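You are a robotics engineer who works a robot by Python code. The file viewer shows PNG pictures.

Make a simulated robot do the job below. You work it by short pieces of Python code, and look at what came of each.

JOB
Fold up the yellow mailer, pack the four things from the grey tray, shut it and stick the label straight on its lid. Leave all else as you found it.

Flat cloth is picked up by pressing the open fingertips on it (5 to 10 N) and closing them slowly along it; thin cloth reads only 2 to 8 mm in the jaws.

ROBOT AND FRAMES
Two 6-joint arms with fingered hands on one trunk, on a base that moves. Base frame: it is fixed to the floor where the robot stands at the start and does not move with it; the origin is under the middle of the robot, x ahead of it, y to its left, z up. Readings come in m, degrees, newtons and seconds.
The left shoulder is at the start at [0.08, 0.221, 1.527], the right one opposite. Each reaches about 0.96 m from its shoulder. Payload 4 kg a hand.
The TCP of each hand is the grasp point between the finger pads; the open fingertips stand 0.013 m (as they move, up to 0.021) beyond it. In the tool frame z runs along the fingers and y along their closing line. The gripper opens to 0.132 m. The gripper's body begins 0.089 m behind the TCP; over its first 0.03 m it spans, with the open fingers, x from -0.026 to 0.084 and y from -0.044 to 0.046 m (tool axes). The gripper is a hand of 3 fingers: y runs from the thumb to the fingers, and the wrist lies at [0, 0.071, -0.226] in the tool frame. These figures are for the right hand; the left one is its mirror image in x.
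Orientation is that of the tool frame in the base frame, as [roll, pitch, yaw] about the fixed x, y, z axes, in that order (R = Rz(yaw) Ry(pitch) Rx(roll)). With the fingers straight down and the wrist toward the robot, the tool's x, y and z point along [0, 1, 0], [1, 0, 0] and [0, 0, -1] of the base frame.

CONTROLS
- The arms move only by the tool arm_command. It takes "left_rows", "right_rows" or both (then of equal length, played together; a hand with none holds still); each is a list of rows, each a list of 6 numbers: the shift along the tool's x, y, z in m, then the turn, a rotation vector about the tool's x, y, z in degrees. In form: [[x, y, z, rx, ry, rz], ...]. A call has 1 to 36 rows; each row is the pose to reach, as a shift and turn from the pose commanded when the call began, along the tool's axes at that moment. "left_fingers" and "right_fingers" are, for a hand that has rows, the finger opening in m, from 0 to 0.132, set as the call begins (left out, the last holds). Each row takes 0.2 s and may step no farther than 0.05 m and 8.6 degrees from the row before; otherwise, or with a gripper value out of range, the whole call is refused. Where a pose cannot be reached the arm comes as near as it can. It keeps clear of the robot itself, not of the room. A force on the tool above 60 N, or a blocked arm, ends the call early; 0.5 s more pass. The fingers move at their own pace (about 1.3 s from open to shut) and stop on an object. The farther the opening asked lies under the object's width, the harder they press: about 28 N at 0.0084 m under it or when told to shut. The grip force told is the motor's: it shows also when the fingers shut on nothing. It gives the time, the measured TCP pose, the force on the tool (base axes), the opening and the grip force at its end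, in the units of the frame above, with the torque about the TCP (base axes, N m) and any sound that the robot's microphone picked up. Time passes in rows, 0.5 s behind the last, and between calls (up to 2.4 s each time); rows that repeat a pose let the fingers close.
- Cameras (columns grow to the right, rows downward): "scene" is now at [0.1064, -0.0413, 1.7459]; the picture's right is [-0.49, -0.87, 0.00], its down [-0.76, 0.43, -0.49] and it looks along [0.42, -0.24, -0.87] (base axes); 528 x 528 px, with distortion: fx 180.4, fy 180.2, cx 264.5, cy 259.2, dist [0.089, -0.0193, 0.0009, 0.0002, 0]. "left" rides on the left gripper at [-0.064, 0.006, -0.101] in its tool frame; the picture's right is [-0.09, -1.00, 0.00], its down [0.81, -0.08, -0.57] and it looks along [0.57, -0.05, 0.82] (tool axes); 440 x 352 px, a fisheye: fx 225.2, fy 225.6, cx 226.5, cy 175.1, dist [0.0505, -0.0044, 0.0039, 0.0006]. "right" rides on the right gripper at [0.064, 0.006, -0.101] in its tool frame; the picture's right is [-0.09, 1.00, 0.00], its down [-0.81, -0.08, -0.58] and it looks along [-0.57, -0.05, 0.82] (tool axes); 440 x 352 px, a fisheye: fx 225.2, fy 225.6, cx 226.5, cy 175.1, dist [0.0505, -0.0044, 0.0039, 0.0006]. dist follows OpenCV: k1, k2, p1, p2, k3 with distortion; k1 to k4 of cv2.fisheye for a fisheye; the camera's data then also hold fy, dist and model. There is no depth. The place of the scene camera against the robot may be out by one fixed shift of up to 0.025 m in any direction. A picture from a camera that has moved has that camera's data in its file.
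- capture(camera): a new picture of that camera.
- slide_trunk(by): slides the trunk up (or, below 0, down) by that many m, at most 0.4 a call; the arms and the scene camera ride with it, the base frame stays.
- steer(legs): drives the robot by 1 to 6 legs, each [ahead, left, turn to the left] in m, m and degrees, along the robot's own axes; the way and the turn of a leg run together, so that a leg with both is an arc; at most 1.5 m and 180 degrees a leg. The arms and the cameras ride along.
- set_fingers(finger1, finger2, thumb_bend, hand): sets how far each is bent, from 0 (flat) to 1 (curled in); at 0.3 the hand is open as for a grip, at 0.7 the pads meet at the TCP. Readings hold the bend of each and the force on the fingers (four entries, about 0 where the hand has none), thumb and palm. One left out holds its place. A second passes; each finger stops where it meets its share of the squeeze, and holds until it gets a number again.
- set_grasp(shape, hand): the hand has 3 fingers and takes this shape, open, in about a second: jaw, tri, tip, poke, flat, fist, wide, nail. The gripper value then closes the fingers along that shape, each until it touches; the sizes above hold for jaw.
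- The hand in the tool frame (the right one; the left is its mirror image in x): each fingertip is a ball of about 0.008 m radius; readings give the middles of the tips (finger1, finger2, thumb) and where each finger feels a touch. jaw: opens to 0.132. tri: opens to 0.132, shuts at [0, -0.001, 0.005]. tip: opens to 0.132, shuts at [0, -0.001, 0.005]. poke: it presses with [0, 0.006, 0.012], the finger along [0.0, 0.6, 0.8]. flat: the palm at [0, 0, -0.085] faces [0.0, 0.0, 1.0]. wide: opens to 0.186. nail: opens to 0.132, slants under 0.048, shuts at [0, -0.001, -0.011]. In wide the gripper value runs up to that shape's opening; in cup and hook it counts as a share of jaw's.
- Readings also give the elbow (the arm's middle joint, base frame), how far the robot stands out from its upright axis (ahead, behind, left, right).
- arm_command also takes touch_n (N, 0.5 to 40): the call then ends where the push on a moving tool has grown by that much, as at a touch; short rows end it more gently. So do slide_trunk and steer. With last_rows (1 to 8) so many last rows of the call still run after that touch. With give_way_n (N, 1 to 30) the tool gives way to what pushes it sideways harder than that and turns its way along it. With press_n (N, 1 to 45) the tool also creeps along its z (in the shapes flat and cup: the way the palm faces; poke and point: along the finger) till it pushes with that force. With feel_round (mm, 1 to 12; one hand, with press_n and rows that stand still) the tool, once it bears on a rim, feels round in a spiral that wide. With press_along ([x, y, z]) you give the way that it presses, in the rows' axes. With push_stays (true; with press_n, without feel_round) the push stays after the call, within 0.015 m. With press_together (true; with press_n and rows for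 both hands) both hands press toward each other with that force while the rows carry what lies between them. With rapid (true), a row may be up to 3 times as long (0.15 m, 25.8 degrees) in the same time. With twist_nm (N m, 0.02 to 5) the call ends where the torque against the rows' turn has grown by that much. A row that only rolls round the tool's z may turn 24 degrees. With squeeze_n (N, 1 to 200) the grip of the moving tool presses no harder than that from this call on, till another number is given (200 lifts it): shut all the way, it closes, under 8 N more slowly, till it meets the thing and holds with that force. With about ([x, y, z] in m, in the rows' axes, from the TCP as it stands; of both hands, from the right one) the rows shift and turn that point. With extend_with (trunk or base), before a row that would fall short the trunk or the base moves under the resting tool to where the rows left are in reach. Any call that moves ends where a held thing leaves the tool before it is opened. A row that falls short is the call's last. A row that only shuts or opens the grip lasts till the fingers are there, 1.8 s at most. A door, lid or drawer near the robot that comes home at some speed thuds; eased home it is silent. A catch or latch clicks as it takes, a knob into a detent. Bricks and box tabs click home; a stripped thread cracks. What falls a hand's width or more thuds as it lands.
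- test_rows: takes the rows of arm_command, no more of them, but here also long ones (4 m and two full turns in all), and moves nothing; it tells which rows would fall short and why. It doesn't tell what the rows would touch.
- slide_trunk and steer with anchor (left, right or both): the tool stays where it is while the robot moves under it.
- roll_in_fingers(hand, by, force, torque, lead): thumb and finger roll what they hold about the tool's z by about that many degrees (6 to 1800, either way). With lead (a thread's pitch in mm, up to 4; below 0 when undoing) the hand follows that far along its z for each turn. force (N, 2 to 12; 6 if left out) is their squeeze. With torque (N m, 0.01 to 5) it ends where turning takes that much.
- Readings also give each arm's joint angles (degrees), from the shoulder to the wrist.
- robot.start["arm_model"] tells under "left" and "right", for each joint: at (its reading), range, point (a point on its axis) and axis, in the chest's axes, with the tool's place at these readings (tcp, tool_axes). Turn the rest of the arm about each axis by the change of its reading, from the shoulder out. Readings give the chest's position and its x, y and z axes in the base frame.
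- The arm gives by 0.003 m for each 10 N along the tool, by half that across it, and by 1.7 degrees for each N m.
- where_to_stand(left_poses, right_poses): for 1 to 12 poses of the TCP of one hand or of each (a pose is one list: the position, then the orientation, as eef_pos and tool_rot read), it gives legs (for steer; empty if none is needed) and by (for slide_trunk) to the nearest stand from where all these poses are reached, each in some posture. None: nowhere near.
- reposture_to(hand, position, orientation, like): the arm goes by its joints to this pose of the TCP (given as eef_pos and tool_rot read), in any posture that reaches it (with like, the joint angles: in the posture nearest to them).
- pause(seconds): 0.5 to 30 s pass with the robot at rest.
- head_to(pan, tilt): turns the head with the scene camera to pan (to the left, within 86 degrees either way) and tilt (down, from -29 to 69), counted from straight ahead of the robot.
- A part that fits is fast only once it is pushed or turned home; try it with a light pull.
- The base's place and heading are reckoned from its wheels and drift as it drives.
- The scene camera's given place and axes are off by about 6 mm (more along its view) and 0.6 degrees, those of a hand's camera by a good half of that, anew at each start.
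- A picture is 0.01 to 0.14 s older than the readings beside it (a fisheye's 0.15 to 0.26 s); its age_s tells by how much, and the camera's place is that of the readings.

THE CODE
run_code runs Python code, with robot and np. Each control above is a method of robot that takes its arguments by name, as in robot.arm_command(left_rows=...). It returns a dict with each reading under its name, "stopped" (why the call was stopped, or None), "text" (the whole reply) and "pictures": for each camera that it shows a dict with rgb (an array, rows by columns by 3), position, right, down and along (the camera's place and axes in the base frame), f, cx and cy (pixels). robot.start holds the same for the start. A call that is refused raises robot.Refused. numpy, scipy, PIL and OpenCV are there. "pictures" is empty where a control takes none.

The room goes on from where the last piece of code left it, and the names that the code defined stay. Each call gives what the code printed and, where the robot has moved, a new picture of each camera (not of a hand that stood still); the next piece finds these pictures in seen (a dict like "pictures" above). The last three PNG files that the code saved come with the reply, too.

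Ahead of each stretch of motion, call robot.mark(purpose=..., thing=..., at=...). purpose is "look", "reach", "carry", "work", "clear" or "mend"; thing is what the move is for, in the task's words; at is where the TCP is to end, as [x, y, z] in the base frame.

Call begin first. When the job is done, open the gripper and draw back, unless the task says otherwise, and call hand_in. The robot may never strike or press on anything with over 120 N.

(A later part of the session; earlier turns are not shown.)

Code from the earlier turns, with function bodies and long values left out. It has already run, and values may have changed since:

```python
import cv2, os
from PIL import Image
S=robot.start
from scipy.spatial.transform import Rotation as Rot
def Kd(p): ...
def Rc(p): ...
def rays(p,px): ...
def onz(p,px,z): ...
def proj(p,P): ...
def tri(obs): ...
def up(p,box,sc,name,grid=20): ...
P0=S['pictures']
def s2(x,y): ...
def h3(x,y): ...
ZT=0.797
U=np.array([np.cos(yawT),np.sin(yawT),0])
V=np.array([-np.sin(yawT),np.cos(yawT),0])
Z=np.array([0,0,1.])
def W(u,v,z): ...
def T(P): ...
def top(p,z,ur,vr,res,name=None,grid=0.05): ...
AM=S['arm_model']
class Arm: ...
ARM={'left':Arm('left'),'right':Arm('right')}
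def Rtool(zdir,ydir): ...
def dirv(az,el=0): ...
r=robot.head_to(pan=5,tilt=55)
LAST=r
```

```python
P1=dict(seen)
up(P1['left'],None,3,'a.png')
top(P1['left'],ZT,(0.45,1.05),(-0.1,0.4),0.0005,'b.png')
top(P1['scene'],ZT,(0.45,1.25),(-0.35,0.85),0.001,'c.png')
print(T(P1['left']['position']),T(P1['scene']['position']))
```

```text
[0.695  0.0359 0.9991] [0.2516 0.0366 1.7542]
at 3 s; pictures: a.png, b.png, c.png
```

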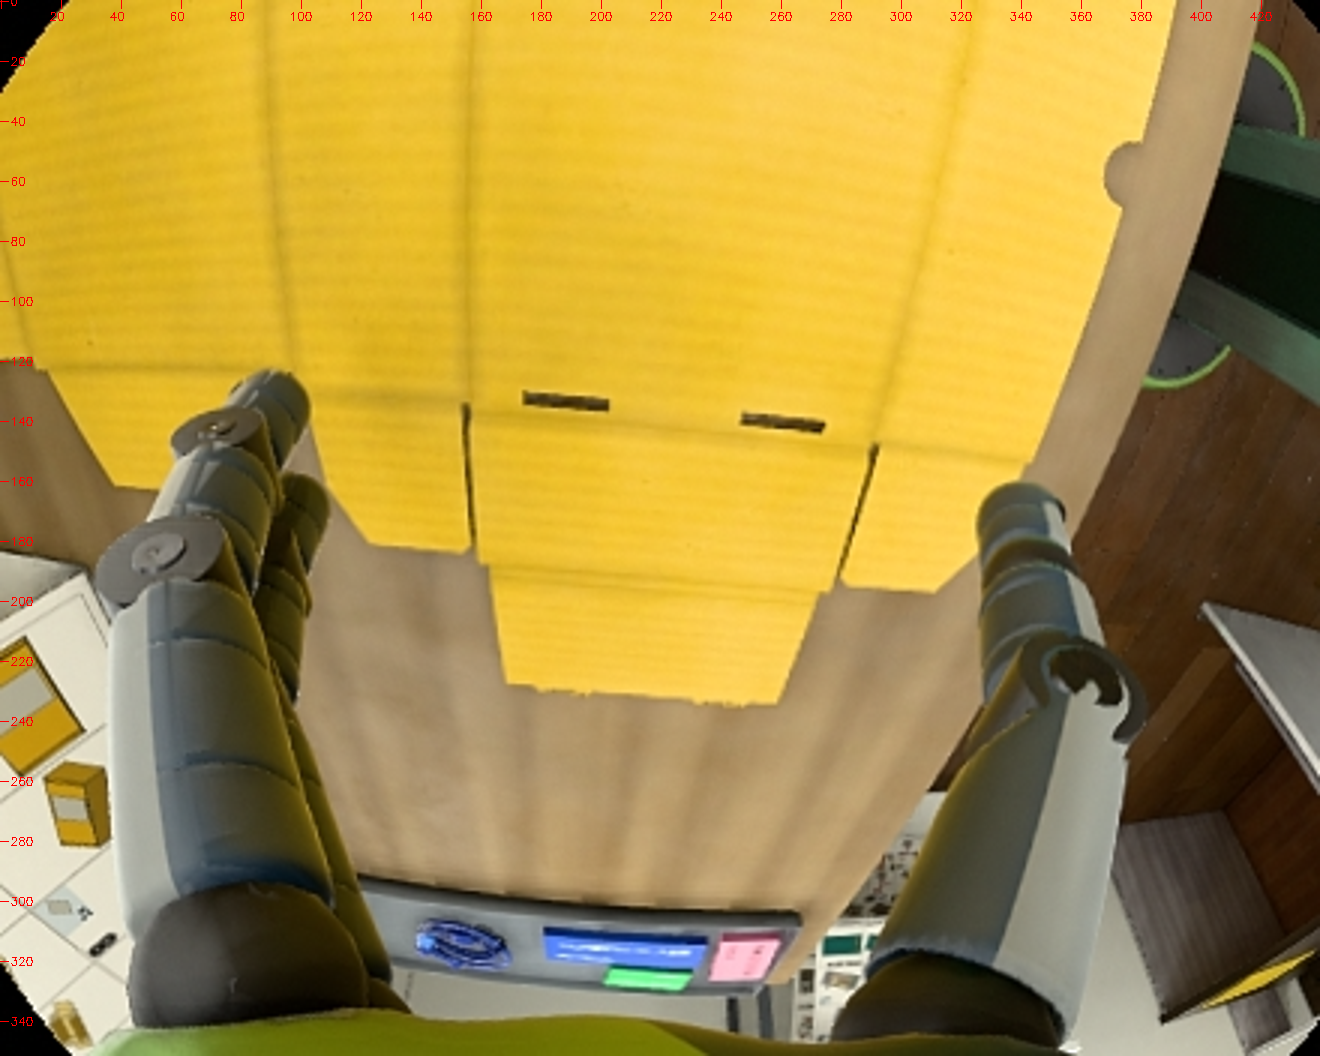

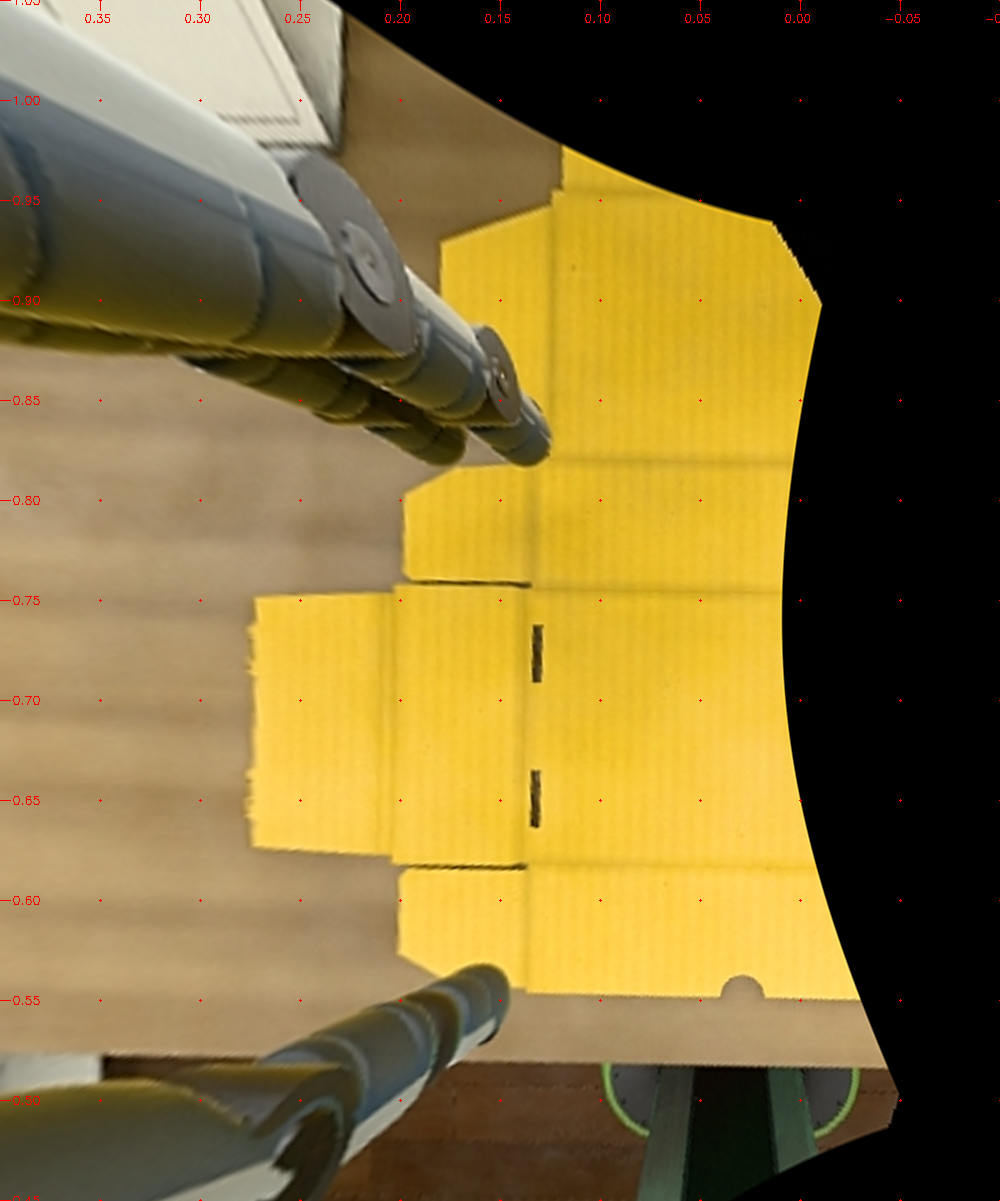

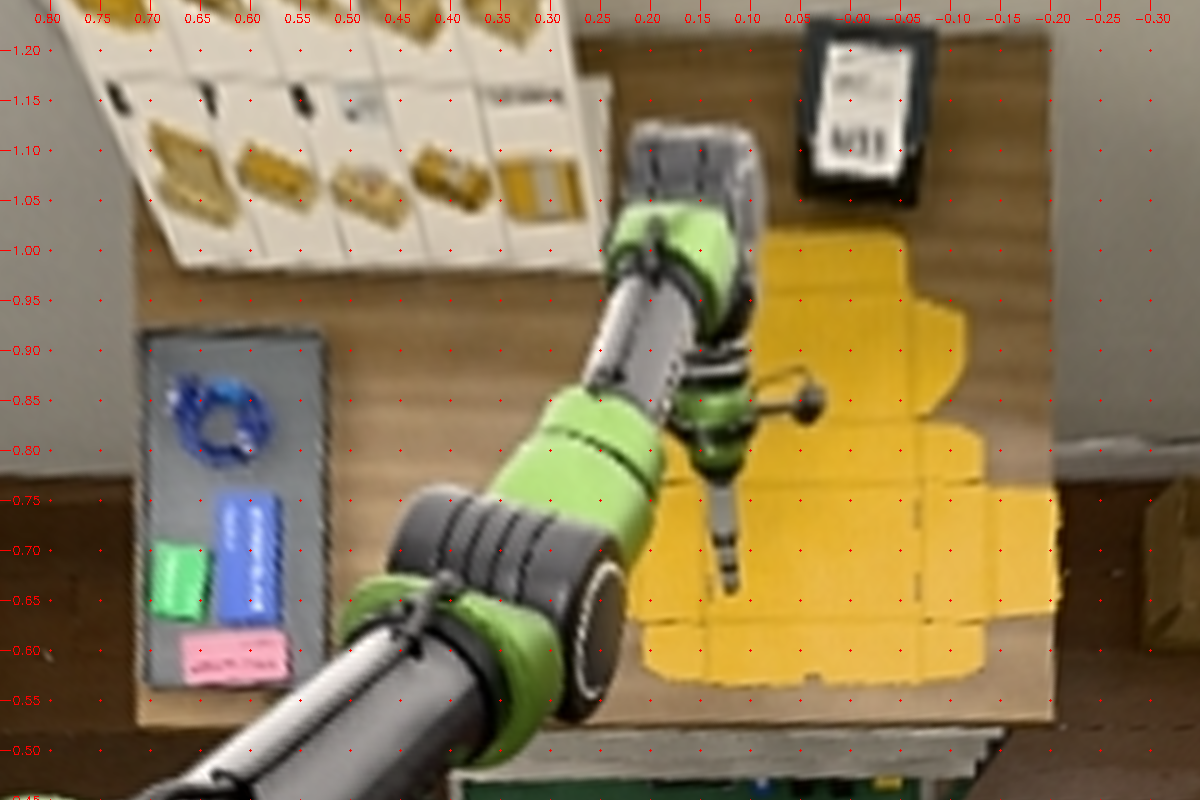

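```python
def pose(h,r=None):
    r=r or LAST
    return np.array(r[h+'_eef_pos'],float),Rot.from_euler('xyz',r[h+'_tool_rot'],degrees=True).as_matrix()
def chest(r=None):
    r=r or LAST
    M=np.array(r['chest axes']); u,_,vt=np.linalg.svd(M); M=u@vt
    return np.array(r['chest position'],float),M.T
def q6(h,r=None):
    r=r or LAST
    return np.array(r[h+'_joint angles'],float)[[0,1,3,4,5,6]]
c,Rch=chest()
for h in ARM:
    p,R=ARM[h].fk(q6(h)); print(h,c+Rch@p-pose(h)[0],Rot.from_matrix((Rch@R).T@pose(h)[1]).as_rotvec(degrees=True))
def side(p,h,x,name=None,r=None,res=0.0002):
    t,R=pose(h,r)
    ys=np.arange(-0.11,0.11,res);zs=np.arange(-0.11,0.04,res)
    zz,yy=np.meshgrid(zs,ys,indexing='ij')
    Pw=t+np.stack([np.full_like(yy,x),yy,zz],-1)@R.T
    px=proj(p,Pw.reshape(-1,3)).reshape(yy.shape+(2,)).astype(np.float32)
    im=cv2.remap(p['rgb'],px[...,0],px[...,1],cv2.INTER_CUBIC)
    im=(255*(im/255.)**0.7).astype(np.uint8)
    for y in np.arange(-0.1,0.11,0.01):
        for z in np.arange(-0.1,0.04,0.01):
            cv2.circle(im,(int(round((y+0.11)/res)),int(round((z+0.11)/res))),1,(255,0,0),-1)
        cv2.putText(im,'%d'%round(y*1000),(int((y+0.11)/res)-10,12),0,.4,(255,0,0),1)
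    for z in np.arange(-0.1,0.04,0.01): cv2.putText(im,'%d'%round(z*1000),(0,int((z+0.11)/res)+4),0,.4,(255,0,0),1)
    if name: Image.fromarray(im).save(name)
    return im
side(P1['right'],'right',0.012,'a.png');side(P1['right'],'right',0.0,'b.png');side(P1['right'],'right',0.021,'c.png')
```

```text
left [-0.0015  0.0033  0.0024] [ 0.2854 -0.0384  0.0644]
right [-0.0018  0.0003  0.0019] [ 0.1535  0.0249 -0.042 ]
at 3 s; pictures: a.png, b.png, c.png
```

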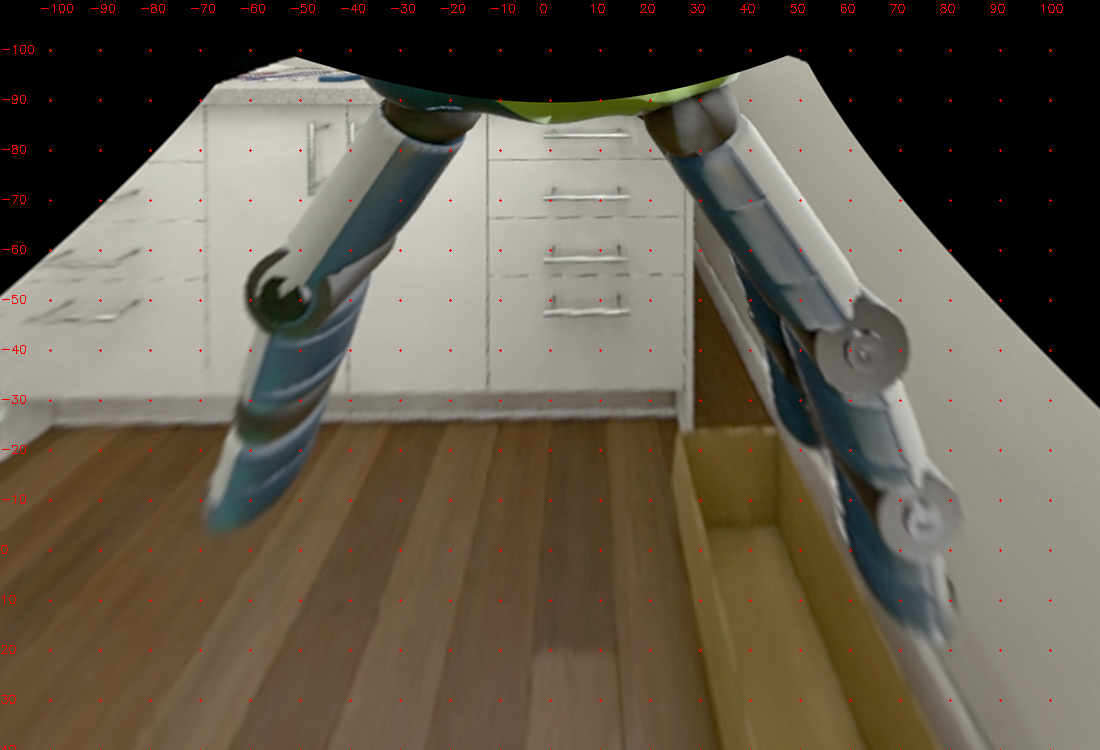

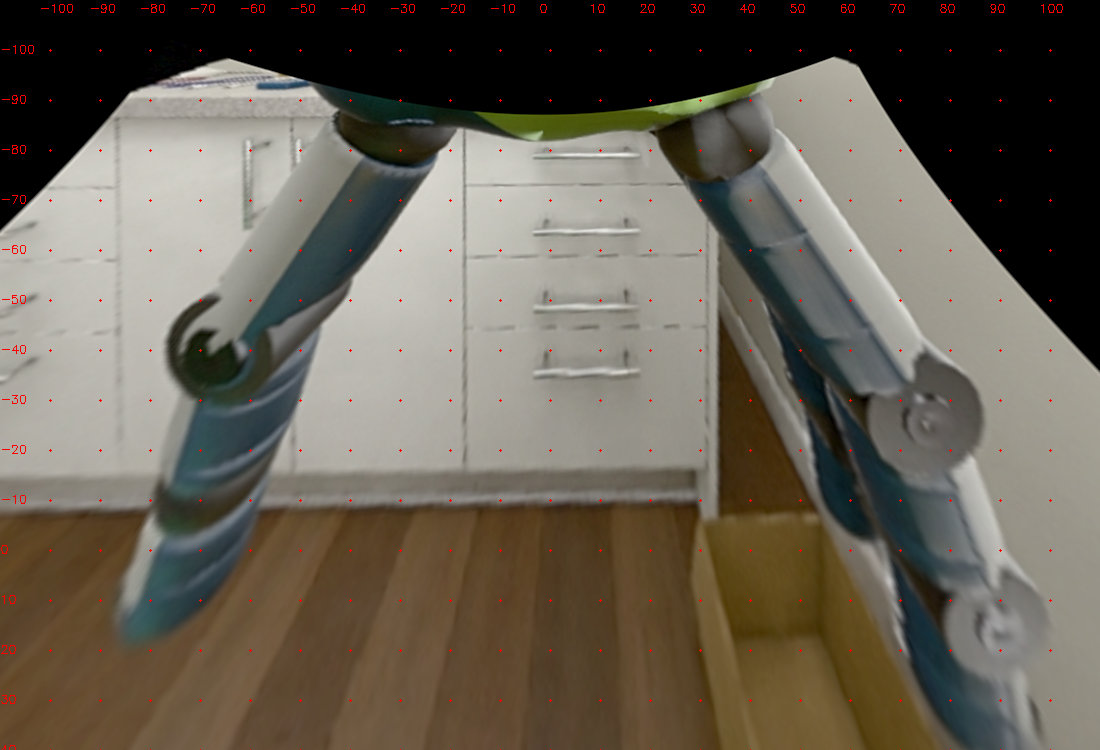

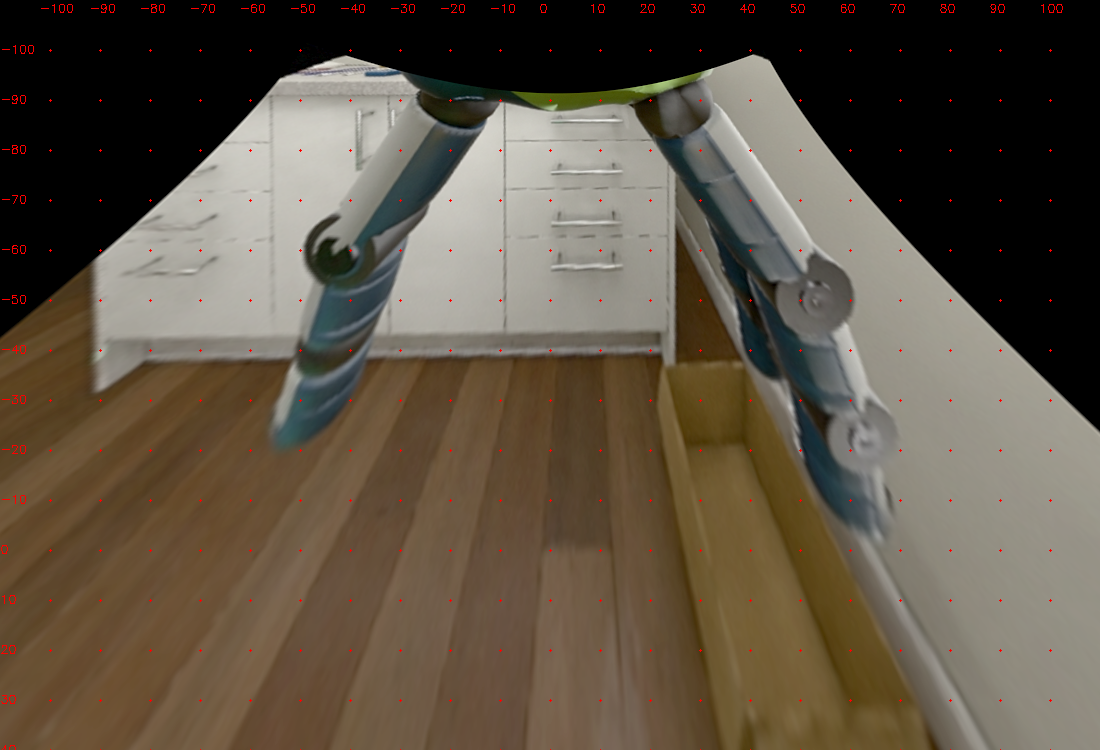

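```python
RT=np.array([U,V,Z]).T   # table frame -> base
def tp(h,r=None):
    p,R=pose(h,r); return RT.T@p,RT.T@R
def fkT(h,q,dz=0,full=False):
    c,Rch=chest(); c=c+[0,0,dz]
    o=ARM[h].fk(q,True)
    p0,_=ARM[h].fk(q6(h)); off=pose(h)[0]-(chest()[0]+Rch@p0)
    res=(RT.T@(c+Rch@o[0]+off),RT.T@Rch@o[1],(c+off+o[2]@Rch.T)@RT)
    return res if full else res[:2]
def ikT(h,p,R,q=None,dz=0):
    c,Rch=chest(); p0,_=ARM[h].fk(q6(h)); off=pose(h)[0]-(c+Rch@p0); c=c+[0,0,dz]
    pc=Rch.T@(RT@np.array(p)-c-off); Rc_=Rch.T@RT@R
    if isinstance(q,str): return ARM[h].allik(pc,Rc_)
    return ARM[h].ik(pc,Rc_,q6(h) if q is None else q)
def ang(Ra,Rb): return np.degrees(Rot.from_matrix(Ra.T@Rb).magnitude())
def resample(dense,v=0.04,w=7.5,n=None,ease=True):
    # dense: list of (p,R) from the start pose on; returns rows (without the start)
    c=[0]
    for (a,Ra),(b,Rb) in zip(dense[:-1],dense[1:]): c.append(c[-1]+max(np.linalg.norm(b-a)/v,ang(Ra,Rb)/w,1e-9))
    c=np.array(c); L=c[-1]
    if n is None: n=max(1,int(np.ceil(L+(1.0 if ease else 0)-1e-6)))
    wts=np.ones(n)
    if ease and n>=3: wts[0]=wts[-1]=0.5
    s=np.cumsum(wts)/wts.sum()*L; out=[]
    for x in s:
        i=min(max(np.searchsorted(c,x)-1,0),len(c)-2); f=min((x-c[i])/(c[i+1]-c[i]),1)
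        out.append(lerp(dense[i],dense[i+1],f))
    return out
def lerp(A,B,f):
    return (A[0]+(B[0]-A[0])*f, A[1]@Rot.from_rotvec(Rot.from_matrix(A[1].T@B[1]).as_rotvec()*f).as_matrix())
def densify(wps,blend=0):
    wps=[(np.array(p,float),R) for p,R in wps]; d=[wps[0]]
    for A,B in zip(wps[:-1],wps[1:]):
        k=max(1,int(np.ceil(max(np.linalg.norm(B[0]-A[0])/0.004,ang(A[1],B[1])/1.5))))
        d+=[lerp(A,B,(i+1)/k) for i in range(k)]
    for _ in range(blend):
        d=[d[0]]+[lerp(d[i],lerp(d[i-1],d[i+1],.5),.5) for i in range(1,len(d)-1)]+[d[-1]]
    return d
def start(h):
    p,R=tp(h); F=RT.T@np.array(LAST[h+'_wrist_force'])
    if np.linalg.norm(F)>2.5:
        f=R.T@F; p=p-R@(f*[0.00015,0.00015,0.0003])
    return p,R
def path(h,wps,v=0.04,w=7.5,n=None,blend=0,ease=True): return resample(densify([start(h)]+list(wps),blend),v,w,n,ease)
def jdense(h,qs):
    qs=[q6(h)]+[np.array(q,float) for q in qs]; d=[start(h)]
    for a,b in zip(qs[:-1],qs[1:]): d+=[fkT(h,a+(b-a)*f) for f in np.linspace(0,1,41)[1:]]
    return d
def check(h,rows,q=None,dz=0,verbose=True):
    q=q6(h) if q is None else q; worst=0;mm=999;jump=0;Q=[]
    for p,R in rows:
        q2,e=ikT(h,p,R,q,dz); worst=max(worst,e); mm=min(mm,ARM[h].margin(q2)); jump=max(jump,np.abs(q2-q).max()); q=q2;Q.append(q)
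    if verbose: print(h,'rows',len(rows),'err %.4f margin %.0f jump %.0f'%(worst,mm,jump),'q end',q.round())
    return worst,mm,np.array(Q)
def torows(h,rows):
    p0,R0=start(h)
    return [np.r_[R0.T@(p-p0),Rot.from_matrix(R0.T@R).as_rotvec(degrees=True)].round(5).tolist() for p,R in rows]
def tips(h,r=None):
    r=r or LAST; p,R=tp(h,r); return p+np.array(r[h+'_fingertips'])@R.T
def show(r,hs=('left','right')):
    print('t',r['clock'],'stopped:',r['stopped'])
    known=('clock','left_','right_','trunk travel','robot x','stands out','chest','head pan')
    for l in r['text'].split('\n'):
        if l and not l.startswith(known): print('  >',l)
    for h in hs:
        p,R=tp(h,r); print(' ',h,'p',p,'z',R[:,2].round(2),'y',R[:,1].round(2),'F',(RT.T@np.array(r[h+'_wrist_force'])).round(1),'w',r[h+'_gripper_width'],'ff',r[h+'_finger forces'],'q',q6(h,r).round())
        print('     tips',tips(h,r).round(4).tolist())
LOG=[]
def did(r,hs=('left','right')):
    global LAST
    LAST=r; LOG.append(r)
    if hs is not None: show(r,hs)
    return r
def go(left=None,right=None,lf=None,rf=None,quiet=False,**kw):
    n=max(len(left or []),len(right or [])); a={}
    for h,rows,f in (('left',left,lf),('right',right,rf)):
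        if rows:
            rows=list(rows)+[rows[-1]]*(n-len(rows)); a[h+'_rows']=torows(h,rows)
            if f is not None: a[h+'_fingers']=f
    return did(robot.arm_command(**a,**kw),None if quiet else [h for h in ('left','right') if h+'_rows' in a])
def mark(purpose,thing,p): robot.mark(purpose=purpose,thing=thing,at=(RT@np.array(p,float)).round(3).tolist())
DZ=-0.22
RL=Rtool(dirv(0,-10),[0,1,0]); pL=np.array([0.875,0.45,0.965])
RR=Rtool([0,0,-1],dirv(240)); pR=np.array([0.83,-0.15,0.875])
print(ikT('left',pL,RL,'all',DZ)); print(ikT('right',pR,RR,'all',DZ)); print(ikT('right',pR+[0,0,-0.07],RR,'all',DZ))
```

```text
[array([ 31.1155,  22.482 ,  79.087 ,  78.4708, -74.0106,  20.8811]), array([  31.1058,   22.4681,   79.0872, -101.5217,   74.0002, -159.1311])]
[array([  2.4281,  35.7661,  73.5873,  34.6301, -88.2847, 123.4549]), array([   2.4242,   35.7422,   73.6167, -145.3705,   88.2791,  -56.5305])]
[array([  2.4289,  34.061 ,  64.743 ,  35.2724, -79.6305, 117.3826]), array([   2.4239,   34.037 ,   64.7734, -144.7297,   79.6256,  -62.6021])]
at 3 s; pictures: none, as the robot has not moved
```

```python
qL=ikT('left',pL,RL,'all',DZ)[0]; qR=ikT('right',pR,RR,'all',DZ)[0]
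dL=jdense('left',[qL]); dR=jdense('right',[qR])
n=max(len(resample(dL,.045,8)),len(resample(dR,.045,8)))
rl=resample(dL,.045,8,n); rr=resample(dR,.045,8,n)
for a,b in zip(rl,rr): print(a[0],a[1][:,2].round(2),'   ',b[0],b[1][:,2].round(2))
check('left',rl);check('right',rr)
print(robot.test_rows(left_rows=torows('left',rl),right_rows=torows('right',rr))['text'])
```

```text
[0.6978 0.1013 0.8985] [ 0.03 -0.03 -1.  ]     [ 0.6772 -0.3834  0.9001] [ 0.03 -0.03 -1.  ]
[0.7162 0.1066 0.9026] [ 0.08 -0.11 -0.99]     [ 0.6995 -0.3827  0.9078] [ 0.1  -0.1  -0.99]
[0.7352 0.1135 0.9089] [ 0.15 -0.17 -0.97]     [ 0.7203 -0.3809  0.917 ] [ 0.15 -0.16 -0.98]
[0.7546 0.1226 0.9175] [ 0.22 -0.23 -0.95]     [ 0.7393 -0.3778  0.9275] [ 0.19 -0.22 -0.96]
[0.7739 0.1339 0.9282] [ 0.29 -0.27 -0.92]     [ 0.7563 -0.3732  0.9388] [ 0.22 -0.27 -0.94]
[0.7929 0.1476 0.941 ] [ 0.37 -0.31 -0.88]     [ 0.7713 -0.3671  0.9507] [ 0.24 -0.31 -0.92]
[0.8112 0.1637 0.9559] [ 0.44 -0.33 -0.83]     [ 0.7843 -0.3593  0.9629] [ 0.25 -0.35 -0.9 ]
[0.8285 0.1824 0.9726] [ 0.52 -0.34 -0.78]     [ 0.7954 -0.3495  0.9751] [ 0.24 -0.38 -0.89]
[0.8442 0.2036 0.9911] [ 0.6  -0.34 -0.73]     [ 0.8046 -0.3377  0.9872] [ 0.23 -0.39 -0.89]
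[0.8581 0.2273 1.0112] [ 0.67 -0.33 -0.67]     [ 0.8122 -0.3237  0.999 ] [ 0.21 -0.4  -0.89]
[0.8698 0.2533 1.0327] [ 0.74 -0.31 -0.6 ]     [ 0.8182 -0.3074  1.0107] [ 0.19 -0.39 -0.9 ]
[0.8789 0.2816 1.0556] [ 0.8  -0.28 -0.53]     [ 0.8229 -0.2889  1.0222] [ 0.16 -0.37 -0.92]
[0.8852 0.3116 1.0794] [ 0.85 -0.24 -0.47]     [ 0.8264 -0.2681  1.0339] [ 0.13 -0.33 -0.94]
[0.8882 0.3422 1.1032] [ 0.9  -0.19 -0.4 ]     [ 0.8288 -0.2451  1.0459] [ 0.1  -0.28 -0.96]
[0.8881 0.3731 1.127 ] [ 0.93 -0.14 -0.33]     [ 0.8303 -0.22    1.0585] [ 0.07 -0.21 -0.97]
[0.885  0.404  1.1504] [ 0.96 -0.09 -0.27]     [ 0.8309 -0.1931  1.0721] [ 0.04 -0.14 -0.99]
[0.879  0.4348 1.1736] [ 0.98 -0.03 -0.2 ]     [ 0.8305 -0.1647  1.087 ] [ 0.01 -0.05 -1.  ]
[0.875 0.45  1.185] [ 0.98  0.   -0.17]     [ 0.83  -0.15   1.095] [ 0. -0. -1.]
left rows 18 err 0.0000 margin 1 jump 4 q end [ 31.  22.  79.  78. -74.  21.]
right rows 18 err 0.0000 margin 0 jump 9 q end [  2.  36.  74.  35. -88. 123.]
every row is in reach
left fingertips at the last pose, as now bent (base frame): [[1.005, 0.199, 1.198], [1.001, 0.2, 1.174], [0.952, 0.06, 1.186]]
right fingertips at the last pose, as now bent (base frame): [[0.682, -0.478, 1.091], [0.666, -0.46, 1.091], [0.788, -0.372, 1.092]]
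at 3 s; pictures: scene
```

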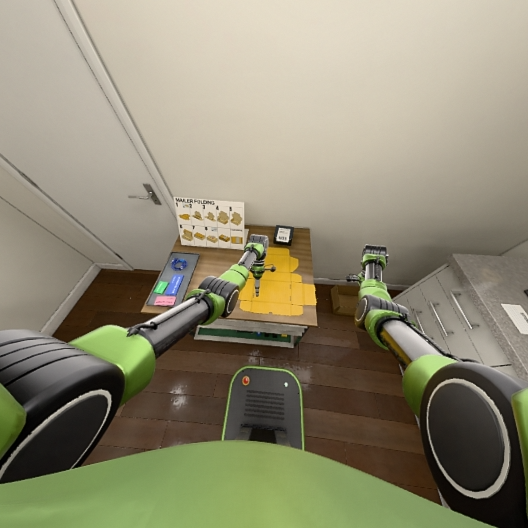

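```python
mark('look','mailer folding card',pL)
r=go(rl,rr,rf=0.04)
P2=r['pictures']; R2=r
r=did(robot.slide_trunk(by=DZ))
r=did(robot.set_grasp(shape='nail',hand='right'),['right'])
print(r['right_fingertips'],r['right_bend'])
```

```text
t 8.6 stopped: None
  > left joints allow a turn about the tool's z of: [210.0, -110.0]
  > right joints allow a turn about the tool's z of: [40.0, -60.0]
  left p [0.8728 0.4527 1.1888] z [ 0.98 -0.   -0.17] y [ 0.  1. -0.] F [0.3 0.4 0.6] w 0.132 ff [0.0, 0.0, 0.0, 0.0, 0.0, 0.0] q [ 31.  22.  80.  78. -74.  22.]
     tips [[0.8804, 0.527, 1.1996], [0.8758, 0.5265, 1.1763], [0.8767, 0.3777, 1.1887]]
  right p [ 0.8288 -0.1474  1.095 ] z [-0. -0. -1.] y [-0.5  -0.87  0.  ] F [ 0.3 -0.1  0.2] w 0.0398 ff [0.0, 0.0, 0.0, 0.0, 0.0, 0.1] q [  2.  36.  74.  34. -88. 124.]
     tips [[0.8251, -0.1779, 1.0903], [0.805, -0.1662, 1.0894], [0.843, -0.1222, 1.0912]]
t 12.0 stopped: None
  left p [0.8731 0.4524 0.9689] z [ 0.98 -0.   -0.18] y [ 0.  1. -0.] F [0.4 0.1 1.2] w 0.132 ff [0.0, 0.0, 0.0, 0.0, 0.1, 0.1] q [ 31.  22.  80.  79. -74.  21.]
     tips [[0.8807, 0.5267, 0.9797], [0.8761, 0.5262, 0.9564], [0.877, 0.3774, 0.9688]]
  right p [ 0.8295 -0.1492  0.8758] z [-0. -0. -1.] y [-0.5  -0.87  0.  ] F [-1.  -0.1 -0.3] w 0.0398 ff [0.0, 0.1, 0.0, 0.1, 0.1, 0.0] q [  2.  36.  74.  34. -88. 123.]
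     tips [[0.8258, -0.1797, 0.8711], [0.8056, -0.168, 0.8702], [0.8436, -0.1239, 0.872]]
t 12.9 stopped: None
  right p [ 0.8295 -0.1492  0.8755] z [-0. -0. -1.] y [-0.5  -0.87  0.  ] F [ 0.1  0.5 -0.1] w 0.1319 ff [0.1, 0.0, 0.0, 0.0, 0.0, 0.0] q [  2.  36.  74.  34. -88. 123.]
     tips [[0.8038, -0.2183, 0.8694], [0.7827, -0.2065, 0.8696], [0.8661, -0.0856, 0.8699]]
[[0.0121, 0.0727, 0.0063], [-0.012, 0.073, 0.0062], [0.0, -0.0734, 0.0053]] [0.3, 0.3, 0.28]
at 13 s; pictures: scene, right, left
```

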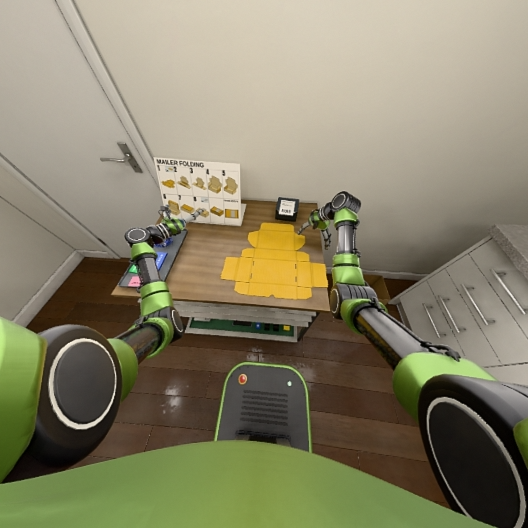

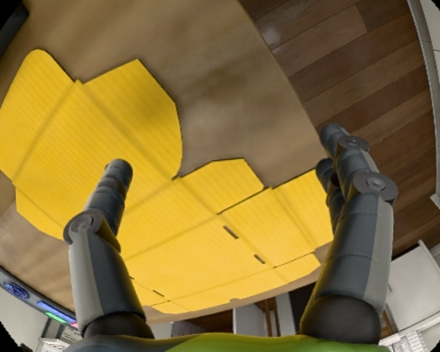

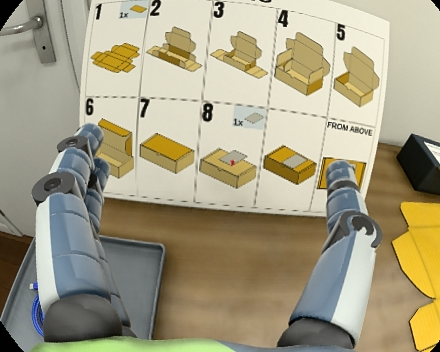

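```python
P3=dict(seen); R3=LAST
up(P3['left'],(75,0,395,215),4.5,'a.png',0)
up(P2['left'],None,3,'b.png')
top(P3['right'],ZT,(0.5,1.1),(-0.25,0.3),0.0005,'c.png')
```

```text
Traceback (most recent call last):
  File "code14", line 4, in <module>
    up(P2['left'],None,3,'b.png')
       ~~^^^^^^^^
KeyError: 'left'
at 13 s; pictures: a.png
```

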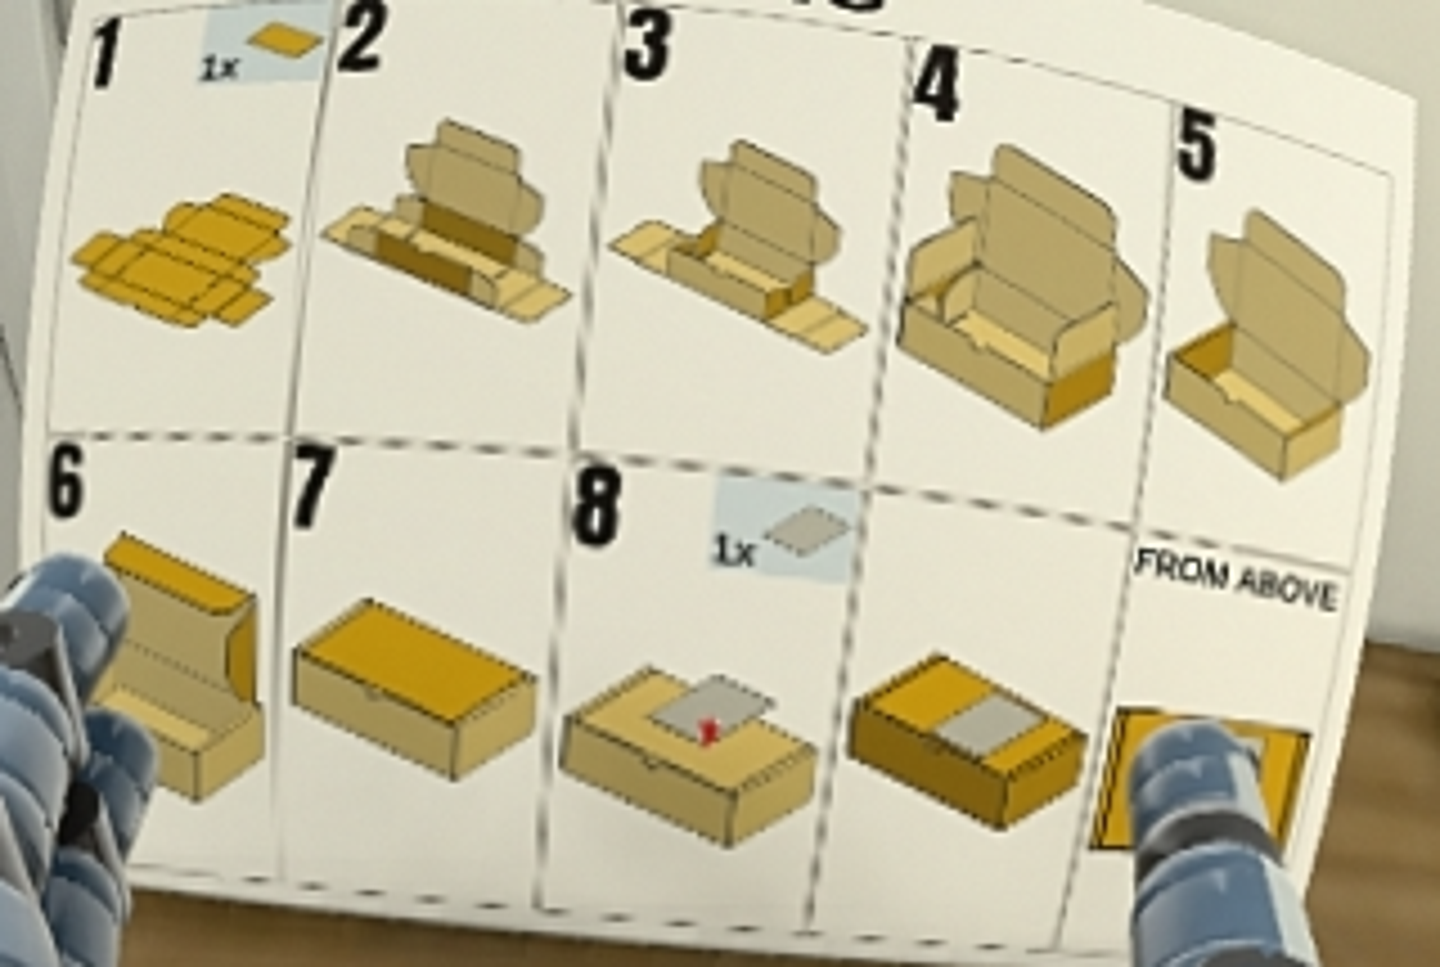

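```python
print(P2.keys())
top(P3['right'],ZT,(0.5,1.1),(-0.25,0.3),0.0005,'a.png')
top(P3['scene'],ZT,(0.45,1.25),(-0.35,0.85),0.001,'b.png')
up(P3['right'],None,3,'c.png')
```

```text
dict_keys([])
at 13 s; pictures: a.png, b.png, c.png
```

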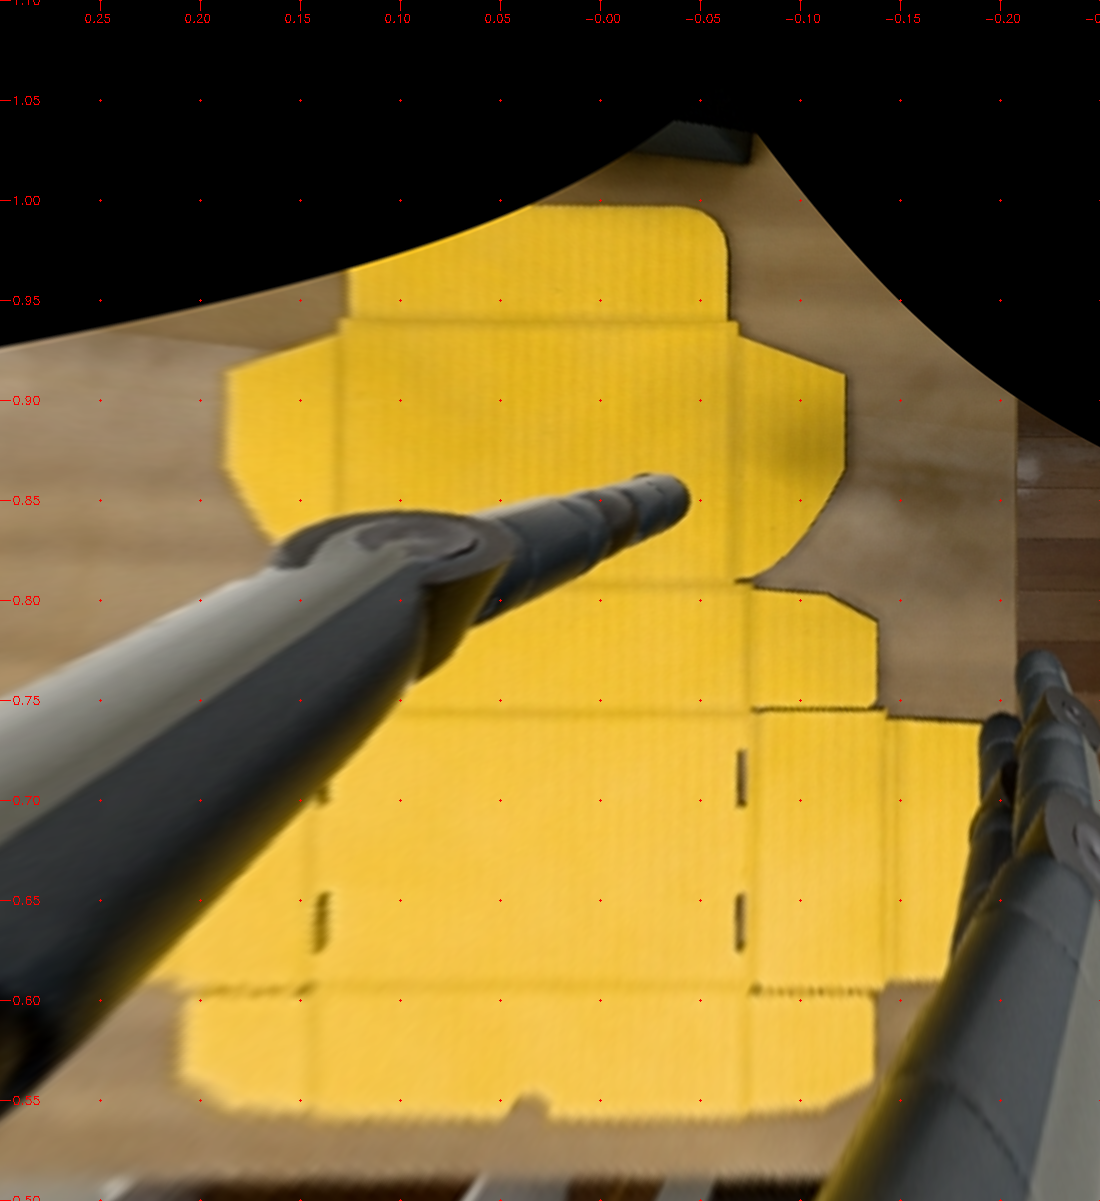

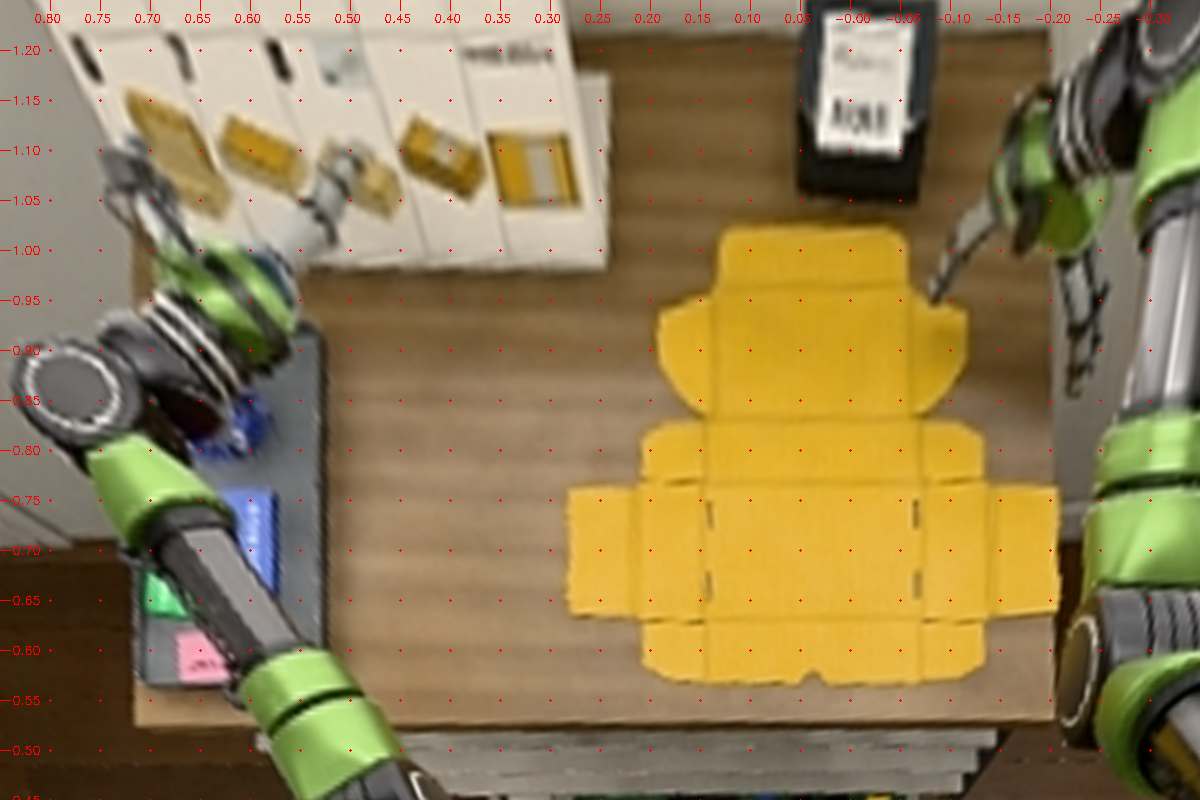

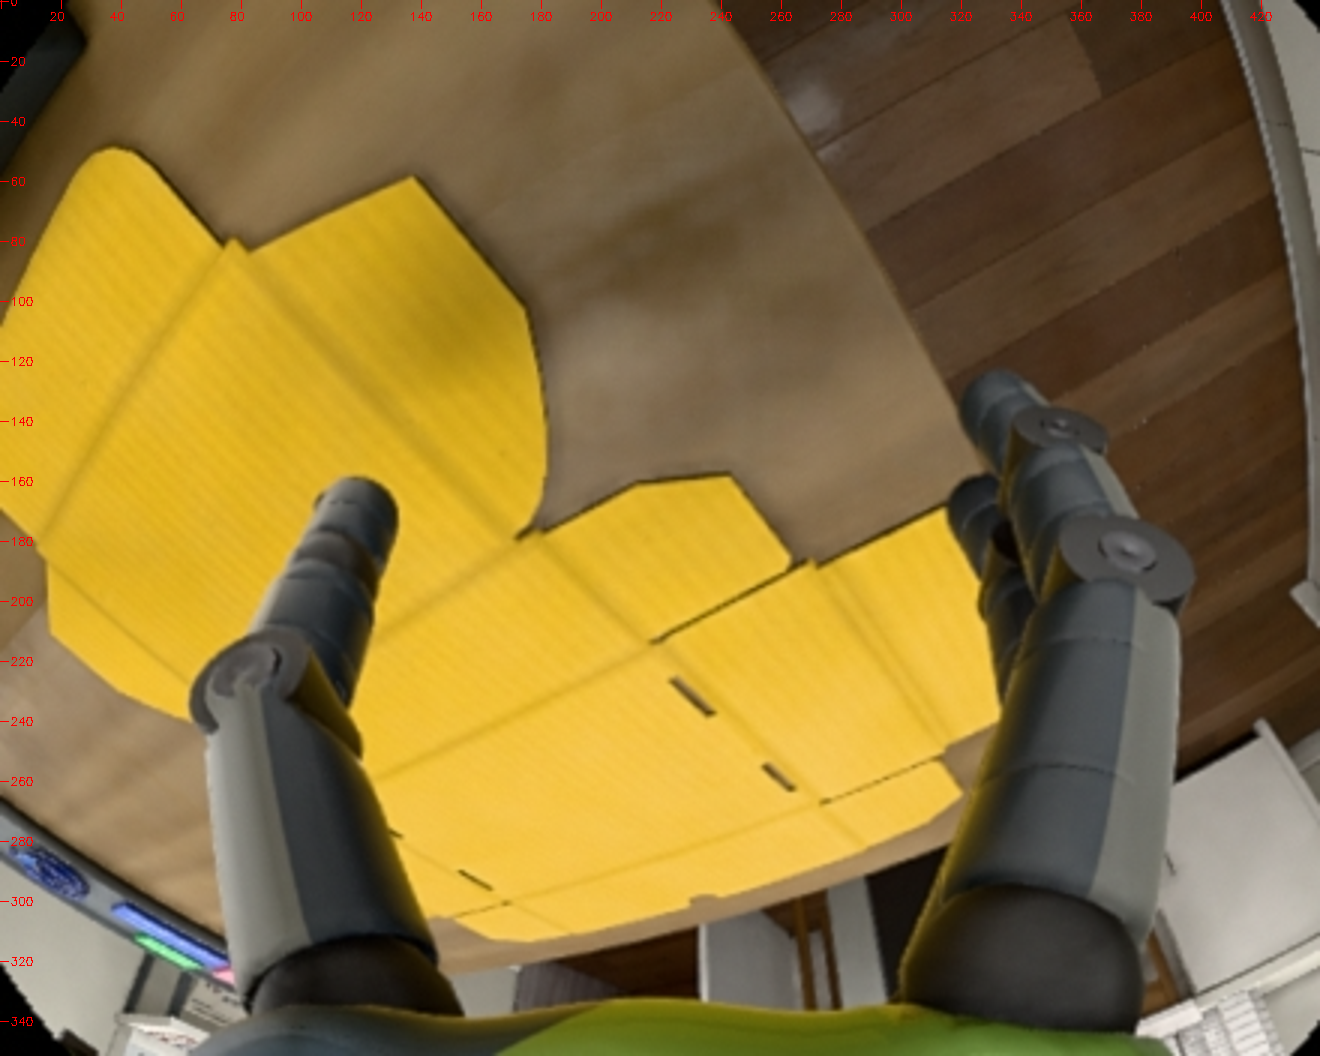

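```python
from scipy.optimize import least_squares
def camfix(p,h,x=None):
    x=CAL[h] if x is None else x
    R=Rc(p); q=dict(p); R2=R@Rot.from_rotvec(x[3:]).as_matrix()
    q['position']=p['position']+R@x[:3]; q['right'],q['down'],q['along']=R2.T; return q
def frompx(p,u1,v1,d): return {k:proj(p,W(u1-y*0.0005,v1-x*0.0005,ZT))[0] for k,(x,y) in d.items()}
OBS=[('right',P3['right'],0,frompx(P3['right'],1.1,0.3,dict(w1R=(845,374),w2R=(846,468),lidR=(738,322),lidL=(339,320),w1L=(227,371),w2L=(224,466),be1R=(827,594),be2R=(878,621),owfR=(886,709),sbR=(752,709),sfR=(752,990),slfR=(741,778),slnR=(740,922),slnL=(321,921),sfL=(312,990),fe2R=(875,1079),notchL=(530,1094)))),
('left',P1['left'],0,frompx(P1['left'],1.05,0.4,dict(w1L=(441,243),lidL=(553,193),be2L=(404,494),owfL=(393,585),ownL=(392,863),sbL=(531,585),sfL=(527,867),slfL=(538,654),slnL=(535,798),iwfL=(255,598),iwnL=(251,847),fe2L=(398,953),notchL=(742,975)))),
('right',P0['right'],1,frompx(P0['right'],0.95,0.4,dict(be1R=(1041,291),be2R=(1091,318),owfR=(1099,407),ownR=(1099,683),sbR=(966,405),iwfR=(1237,422),iwnR=(1236,670),fe2R=(1089,772),w2R=(1058,166)))),
('left',P0['left'],1,frompx(P0['left'],0.95,0.4,dict(iwfL=(262,391),iwnL=(260,643),ownL=(398,659),fe2L=(406,749))))]
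TIPOBS=[('right',P3['right'],R3,[h3(1001,411),h3(982,511),h3(359,516)]),('left',P1['left'],dict(S,**{k:v for k,v in zip(['left_eef_pos','left_tool_rot'],[[0.6825,-0.1386,0.8969],[-179.7,-0.2,70.6]])}),[h3(268,411),h3(294,509),h3(1018,521)])]
for h,p,r,px in TIPOBS:
    t,R=pose(h,r); print(h,proj(p,t+np.array(r[h+'_fingertips'])@R.T).round(1).tolist(),np.round(px,1).tolist(), (p['position']-t)@R)
names=dict(w1=(0.238,0.155),w2=(0.19,0.155),lid=(0.264,0.1),be1=(0.128,0.146),be2=(0.114,0.17),owf=(0.07,0.175),sb=(0.07,0.108),slf=(0.036,0.104),iwf=(0.062,0.244),notch=(-0.122,0.0))
mir=dict(own='owf',sf='sb',sln='slf',iwn='iwf',fe2='be2'); keys=list(names)
def res(x):
    cal={'left':x[:6],'right':x[6:12]}; zt=x[12]; cu,cv,th=x[13:16]; od=x[16:19]; f=x[19:].reshape(-1,2); out=[]
    for h,p,o,d in OBS:
        q=camfix(p,h,cal[h])
        for k,px in d.items():
            n=k[:-1]; a,b=f[keys.index(mir.get(n,n))]
            if n in mir:a=-a
            if k[-1]=='R':b=-b
            t=th+o*od[2]
            P=W(cu+o*od[0]+a*np.cos(t)-b*np.sin(t),cv+o*od[1]+a*np.sin(t)+b*np.cos(t),zt)
            out+=list((proj(q,P)[0]-px)/0.8)
    for h,p,r,px in TIPOBS:
        t,R=pose(h,r); out+=list(((proj(camfix(p,h,cal[h]),t+np.array(r[h+'_fingertips'])@R.T)-px)/1.5).ravel())
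    for h in cal: out+=list(cal[h][:3]/0.003)+list(cal[h][3:]/np.radians(0.4))
    out+=[od[0]/0.004,od[1]/0.004,od[2]/0.006,f[-1,1]/0.0001]
    return np.array(out)
x0=np.r_[np.zeros(12),ZT,0.68,0.03,0,0,0,0,np.array([names[k] for k in keys]).ravel()]
o=least_squares(res,x0,x_scale=0.01); x=o.x
print('rms',np.sqrt((o.fun**2).mean()));print('L',x[:3],np.degrees(x[3:6]));print('R',x[6:9],np.degrees(x[9:12]));print(x[12:15],np.degrees(x[15]),x[16:19]);print({k:v.round(4).tolist() for k,v in zip(keys,x[19:].reshape(-1,2))})
print(np.sqrt(np.diag(np.linalg.inv(o.jac.T@o.jac)))[:16])
CAL={'left':x[:6],'right':x[6:12]}
```

```text
right [[354.2, 136.7], [347.0, 171.9], [109.4, 174.9]] [[333.2, 136.5], [326.8, 169.8], [119.2, 171.5]] [ 0.0666  0.0054 -0.0997]
left [[97.0, 130.3], [104.8, 165.9], [347.0, 168.9]] [[88.8, 136.5], [97.5, 169.2], [338.8, 173.2]] [-0.0634  0.0048 -0.1024]
rms 1.1776279377109709
L [ 0.0055 -0.0024 -0.0048] [-0.205   0.1257 -0.535 ]
R [ 0.0051  0.0024 -0.0086] [ 0.1739 -0.1046  0.0346]
[0.8091 0.6816 0.0217] -0.30371042008590493 [-0.0008  0.0036  0.0023]
{'w1': [0.2317, 0.1505], 'w2': [0.1857, 0.1506], 'lid': [0.257, 0.0976], 'be1': [0.1243, 0.1418], 'be2': [0.1107, 0.1661], 'owf': [0.0674, 0.1704], 'sb': [0.0679, 0.1052], 'slf': [0.0344, 0.101], 'iwf': [0.0603, 0.2371], 'notch': [-0.1172, 0.0]}
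[0.0008 0.0008 0.0008 0.0044 0.0036 0.0026 0.0007 0.0006 0.0007 0.0024 0.0025 0.0022 0.0009 0.0006 0.0008 0.0023]
at 13 s; pictures: none, as the robot has not moved
```

```python
def cap(c):
    r=robot.capture(camera=c); return r['pictures'][c],r
pr,rr_=cap('right'); print([k for k in rr_.keys()][:8]); print(rr_.get('right_fingertips'))
pl,rl_=cap('left')
def tipcrops(p,h,r,name,fix=False):
    t,R=pose(h,r); q=camfix(p,h) if fix else p; ims=[]
    for tip in np.array(r[h+'_fingertips']):
        P=t+R@tip; c=proj(q,P)[0]; d=P-q['position']; n=d/np.linalg.norm(d); a=np.cross(n,[0,0.3,1]);a/=np.linalg.norm(a);b=np.cross(n,a)
        ring=proj(q,[P+0.008*(np.cos(s)*a+np.sin(s)*b) for s in np.linspace(0,6.28,24)])
        x0,y0=int(c[0])-30,int(c[1])-30
        im=np.array(Image.fromarray(p['rgb']).crop((x0,y0,x0+60,y0+60)).resize((480,480),Image.BICUBIC)); im=(255*(im/255.)**0.6).astype(np.uint8)
        for e in ring: cv2.circle(im,(int((e[0]-x0+.5)*8),int((e[1]-y0+.5)*8)),2,(255,0,0),-1)
        cv2.putText(im,'%d %d c=%.1f %.1f'%(x0,y0,c[0],c[1]),(5,15),0,.5,(255,0,0),1); ims.append(im)
    Image.fromarray(np.hstack(ims)).save(name)
tipcrops(pr,'right',LAST,'a.png');tipcrops(pl,'left',LAST,'b.png')
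```

```text
['stopped', 'text', 'taken', 'pictures']
None
at 13 s; pictures: a.png, b.png
```

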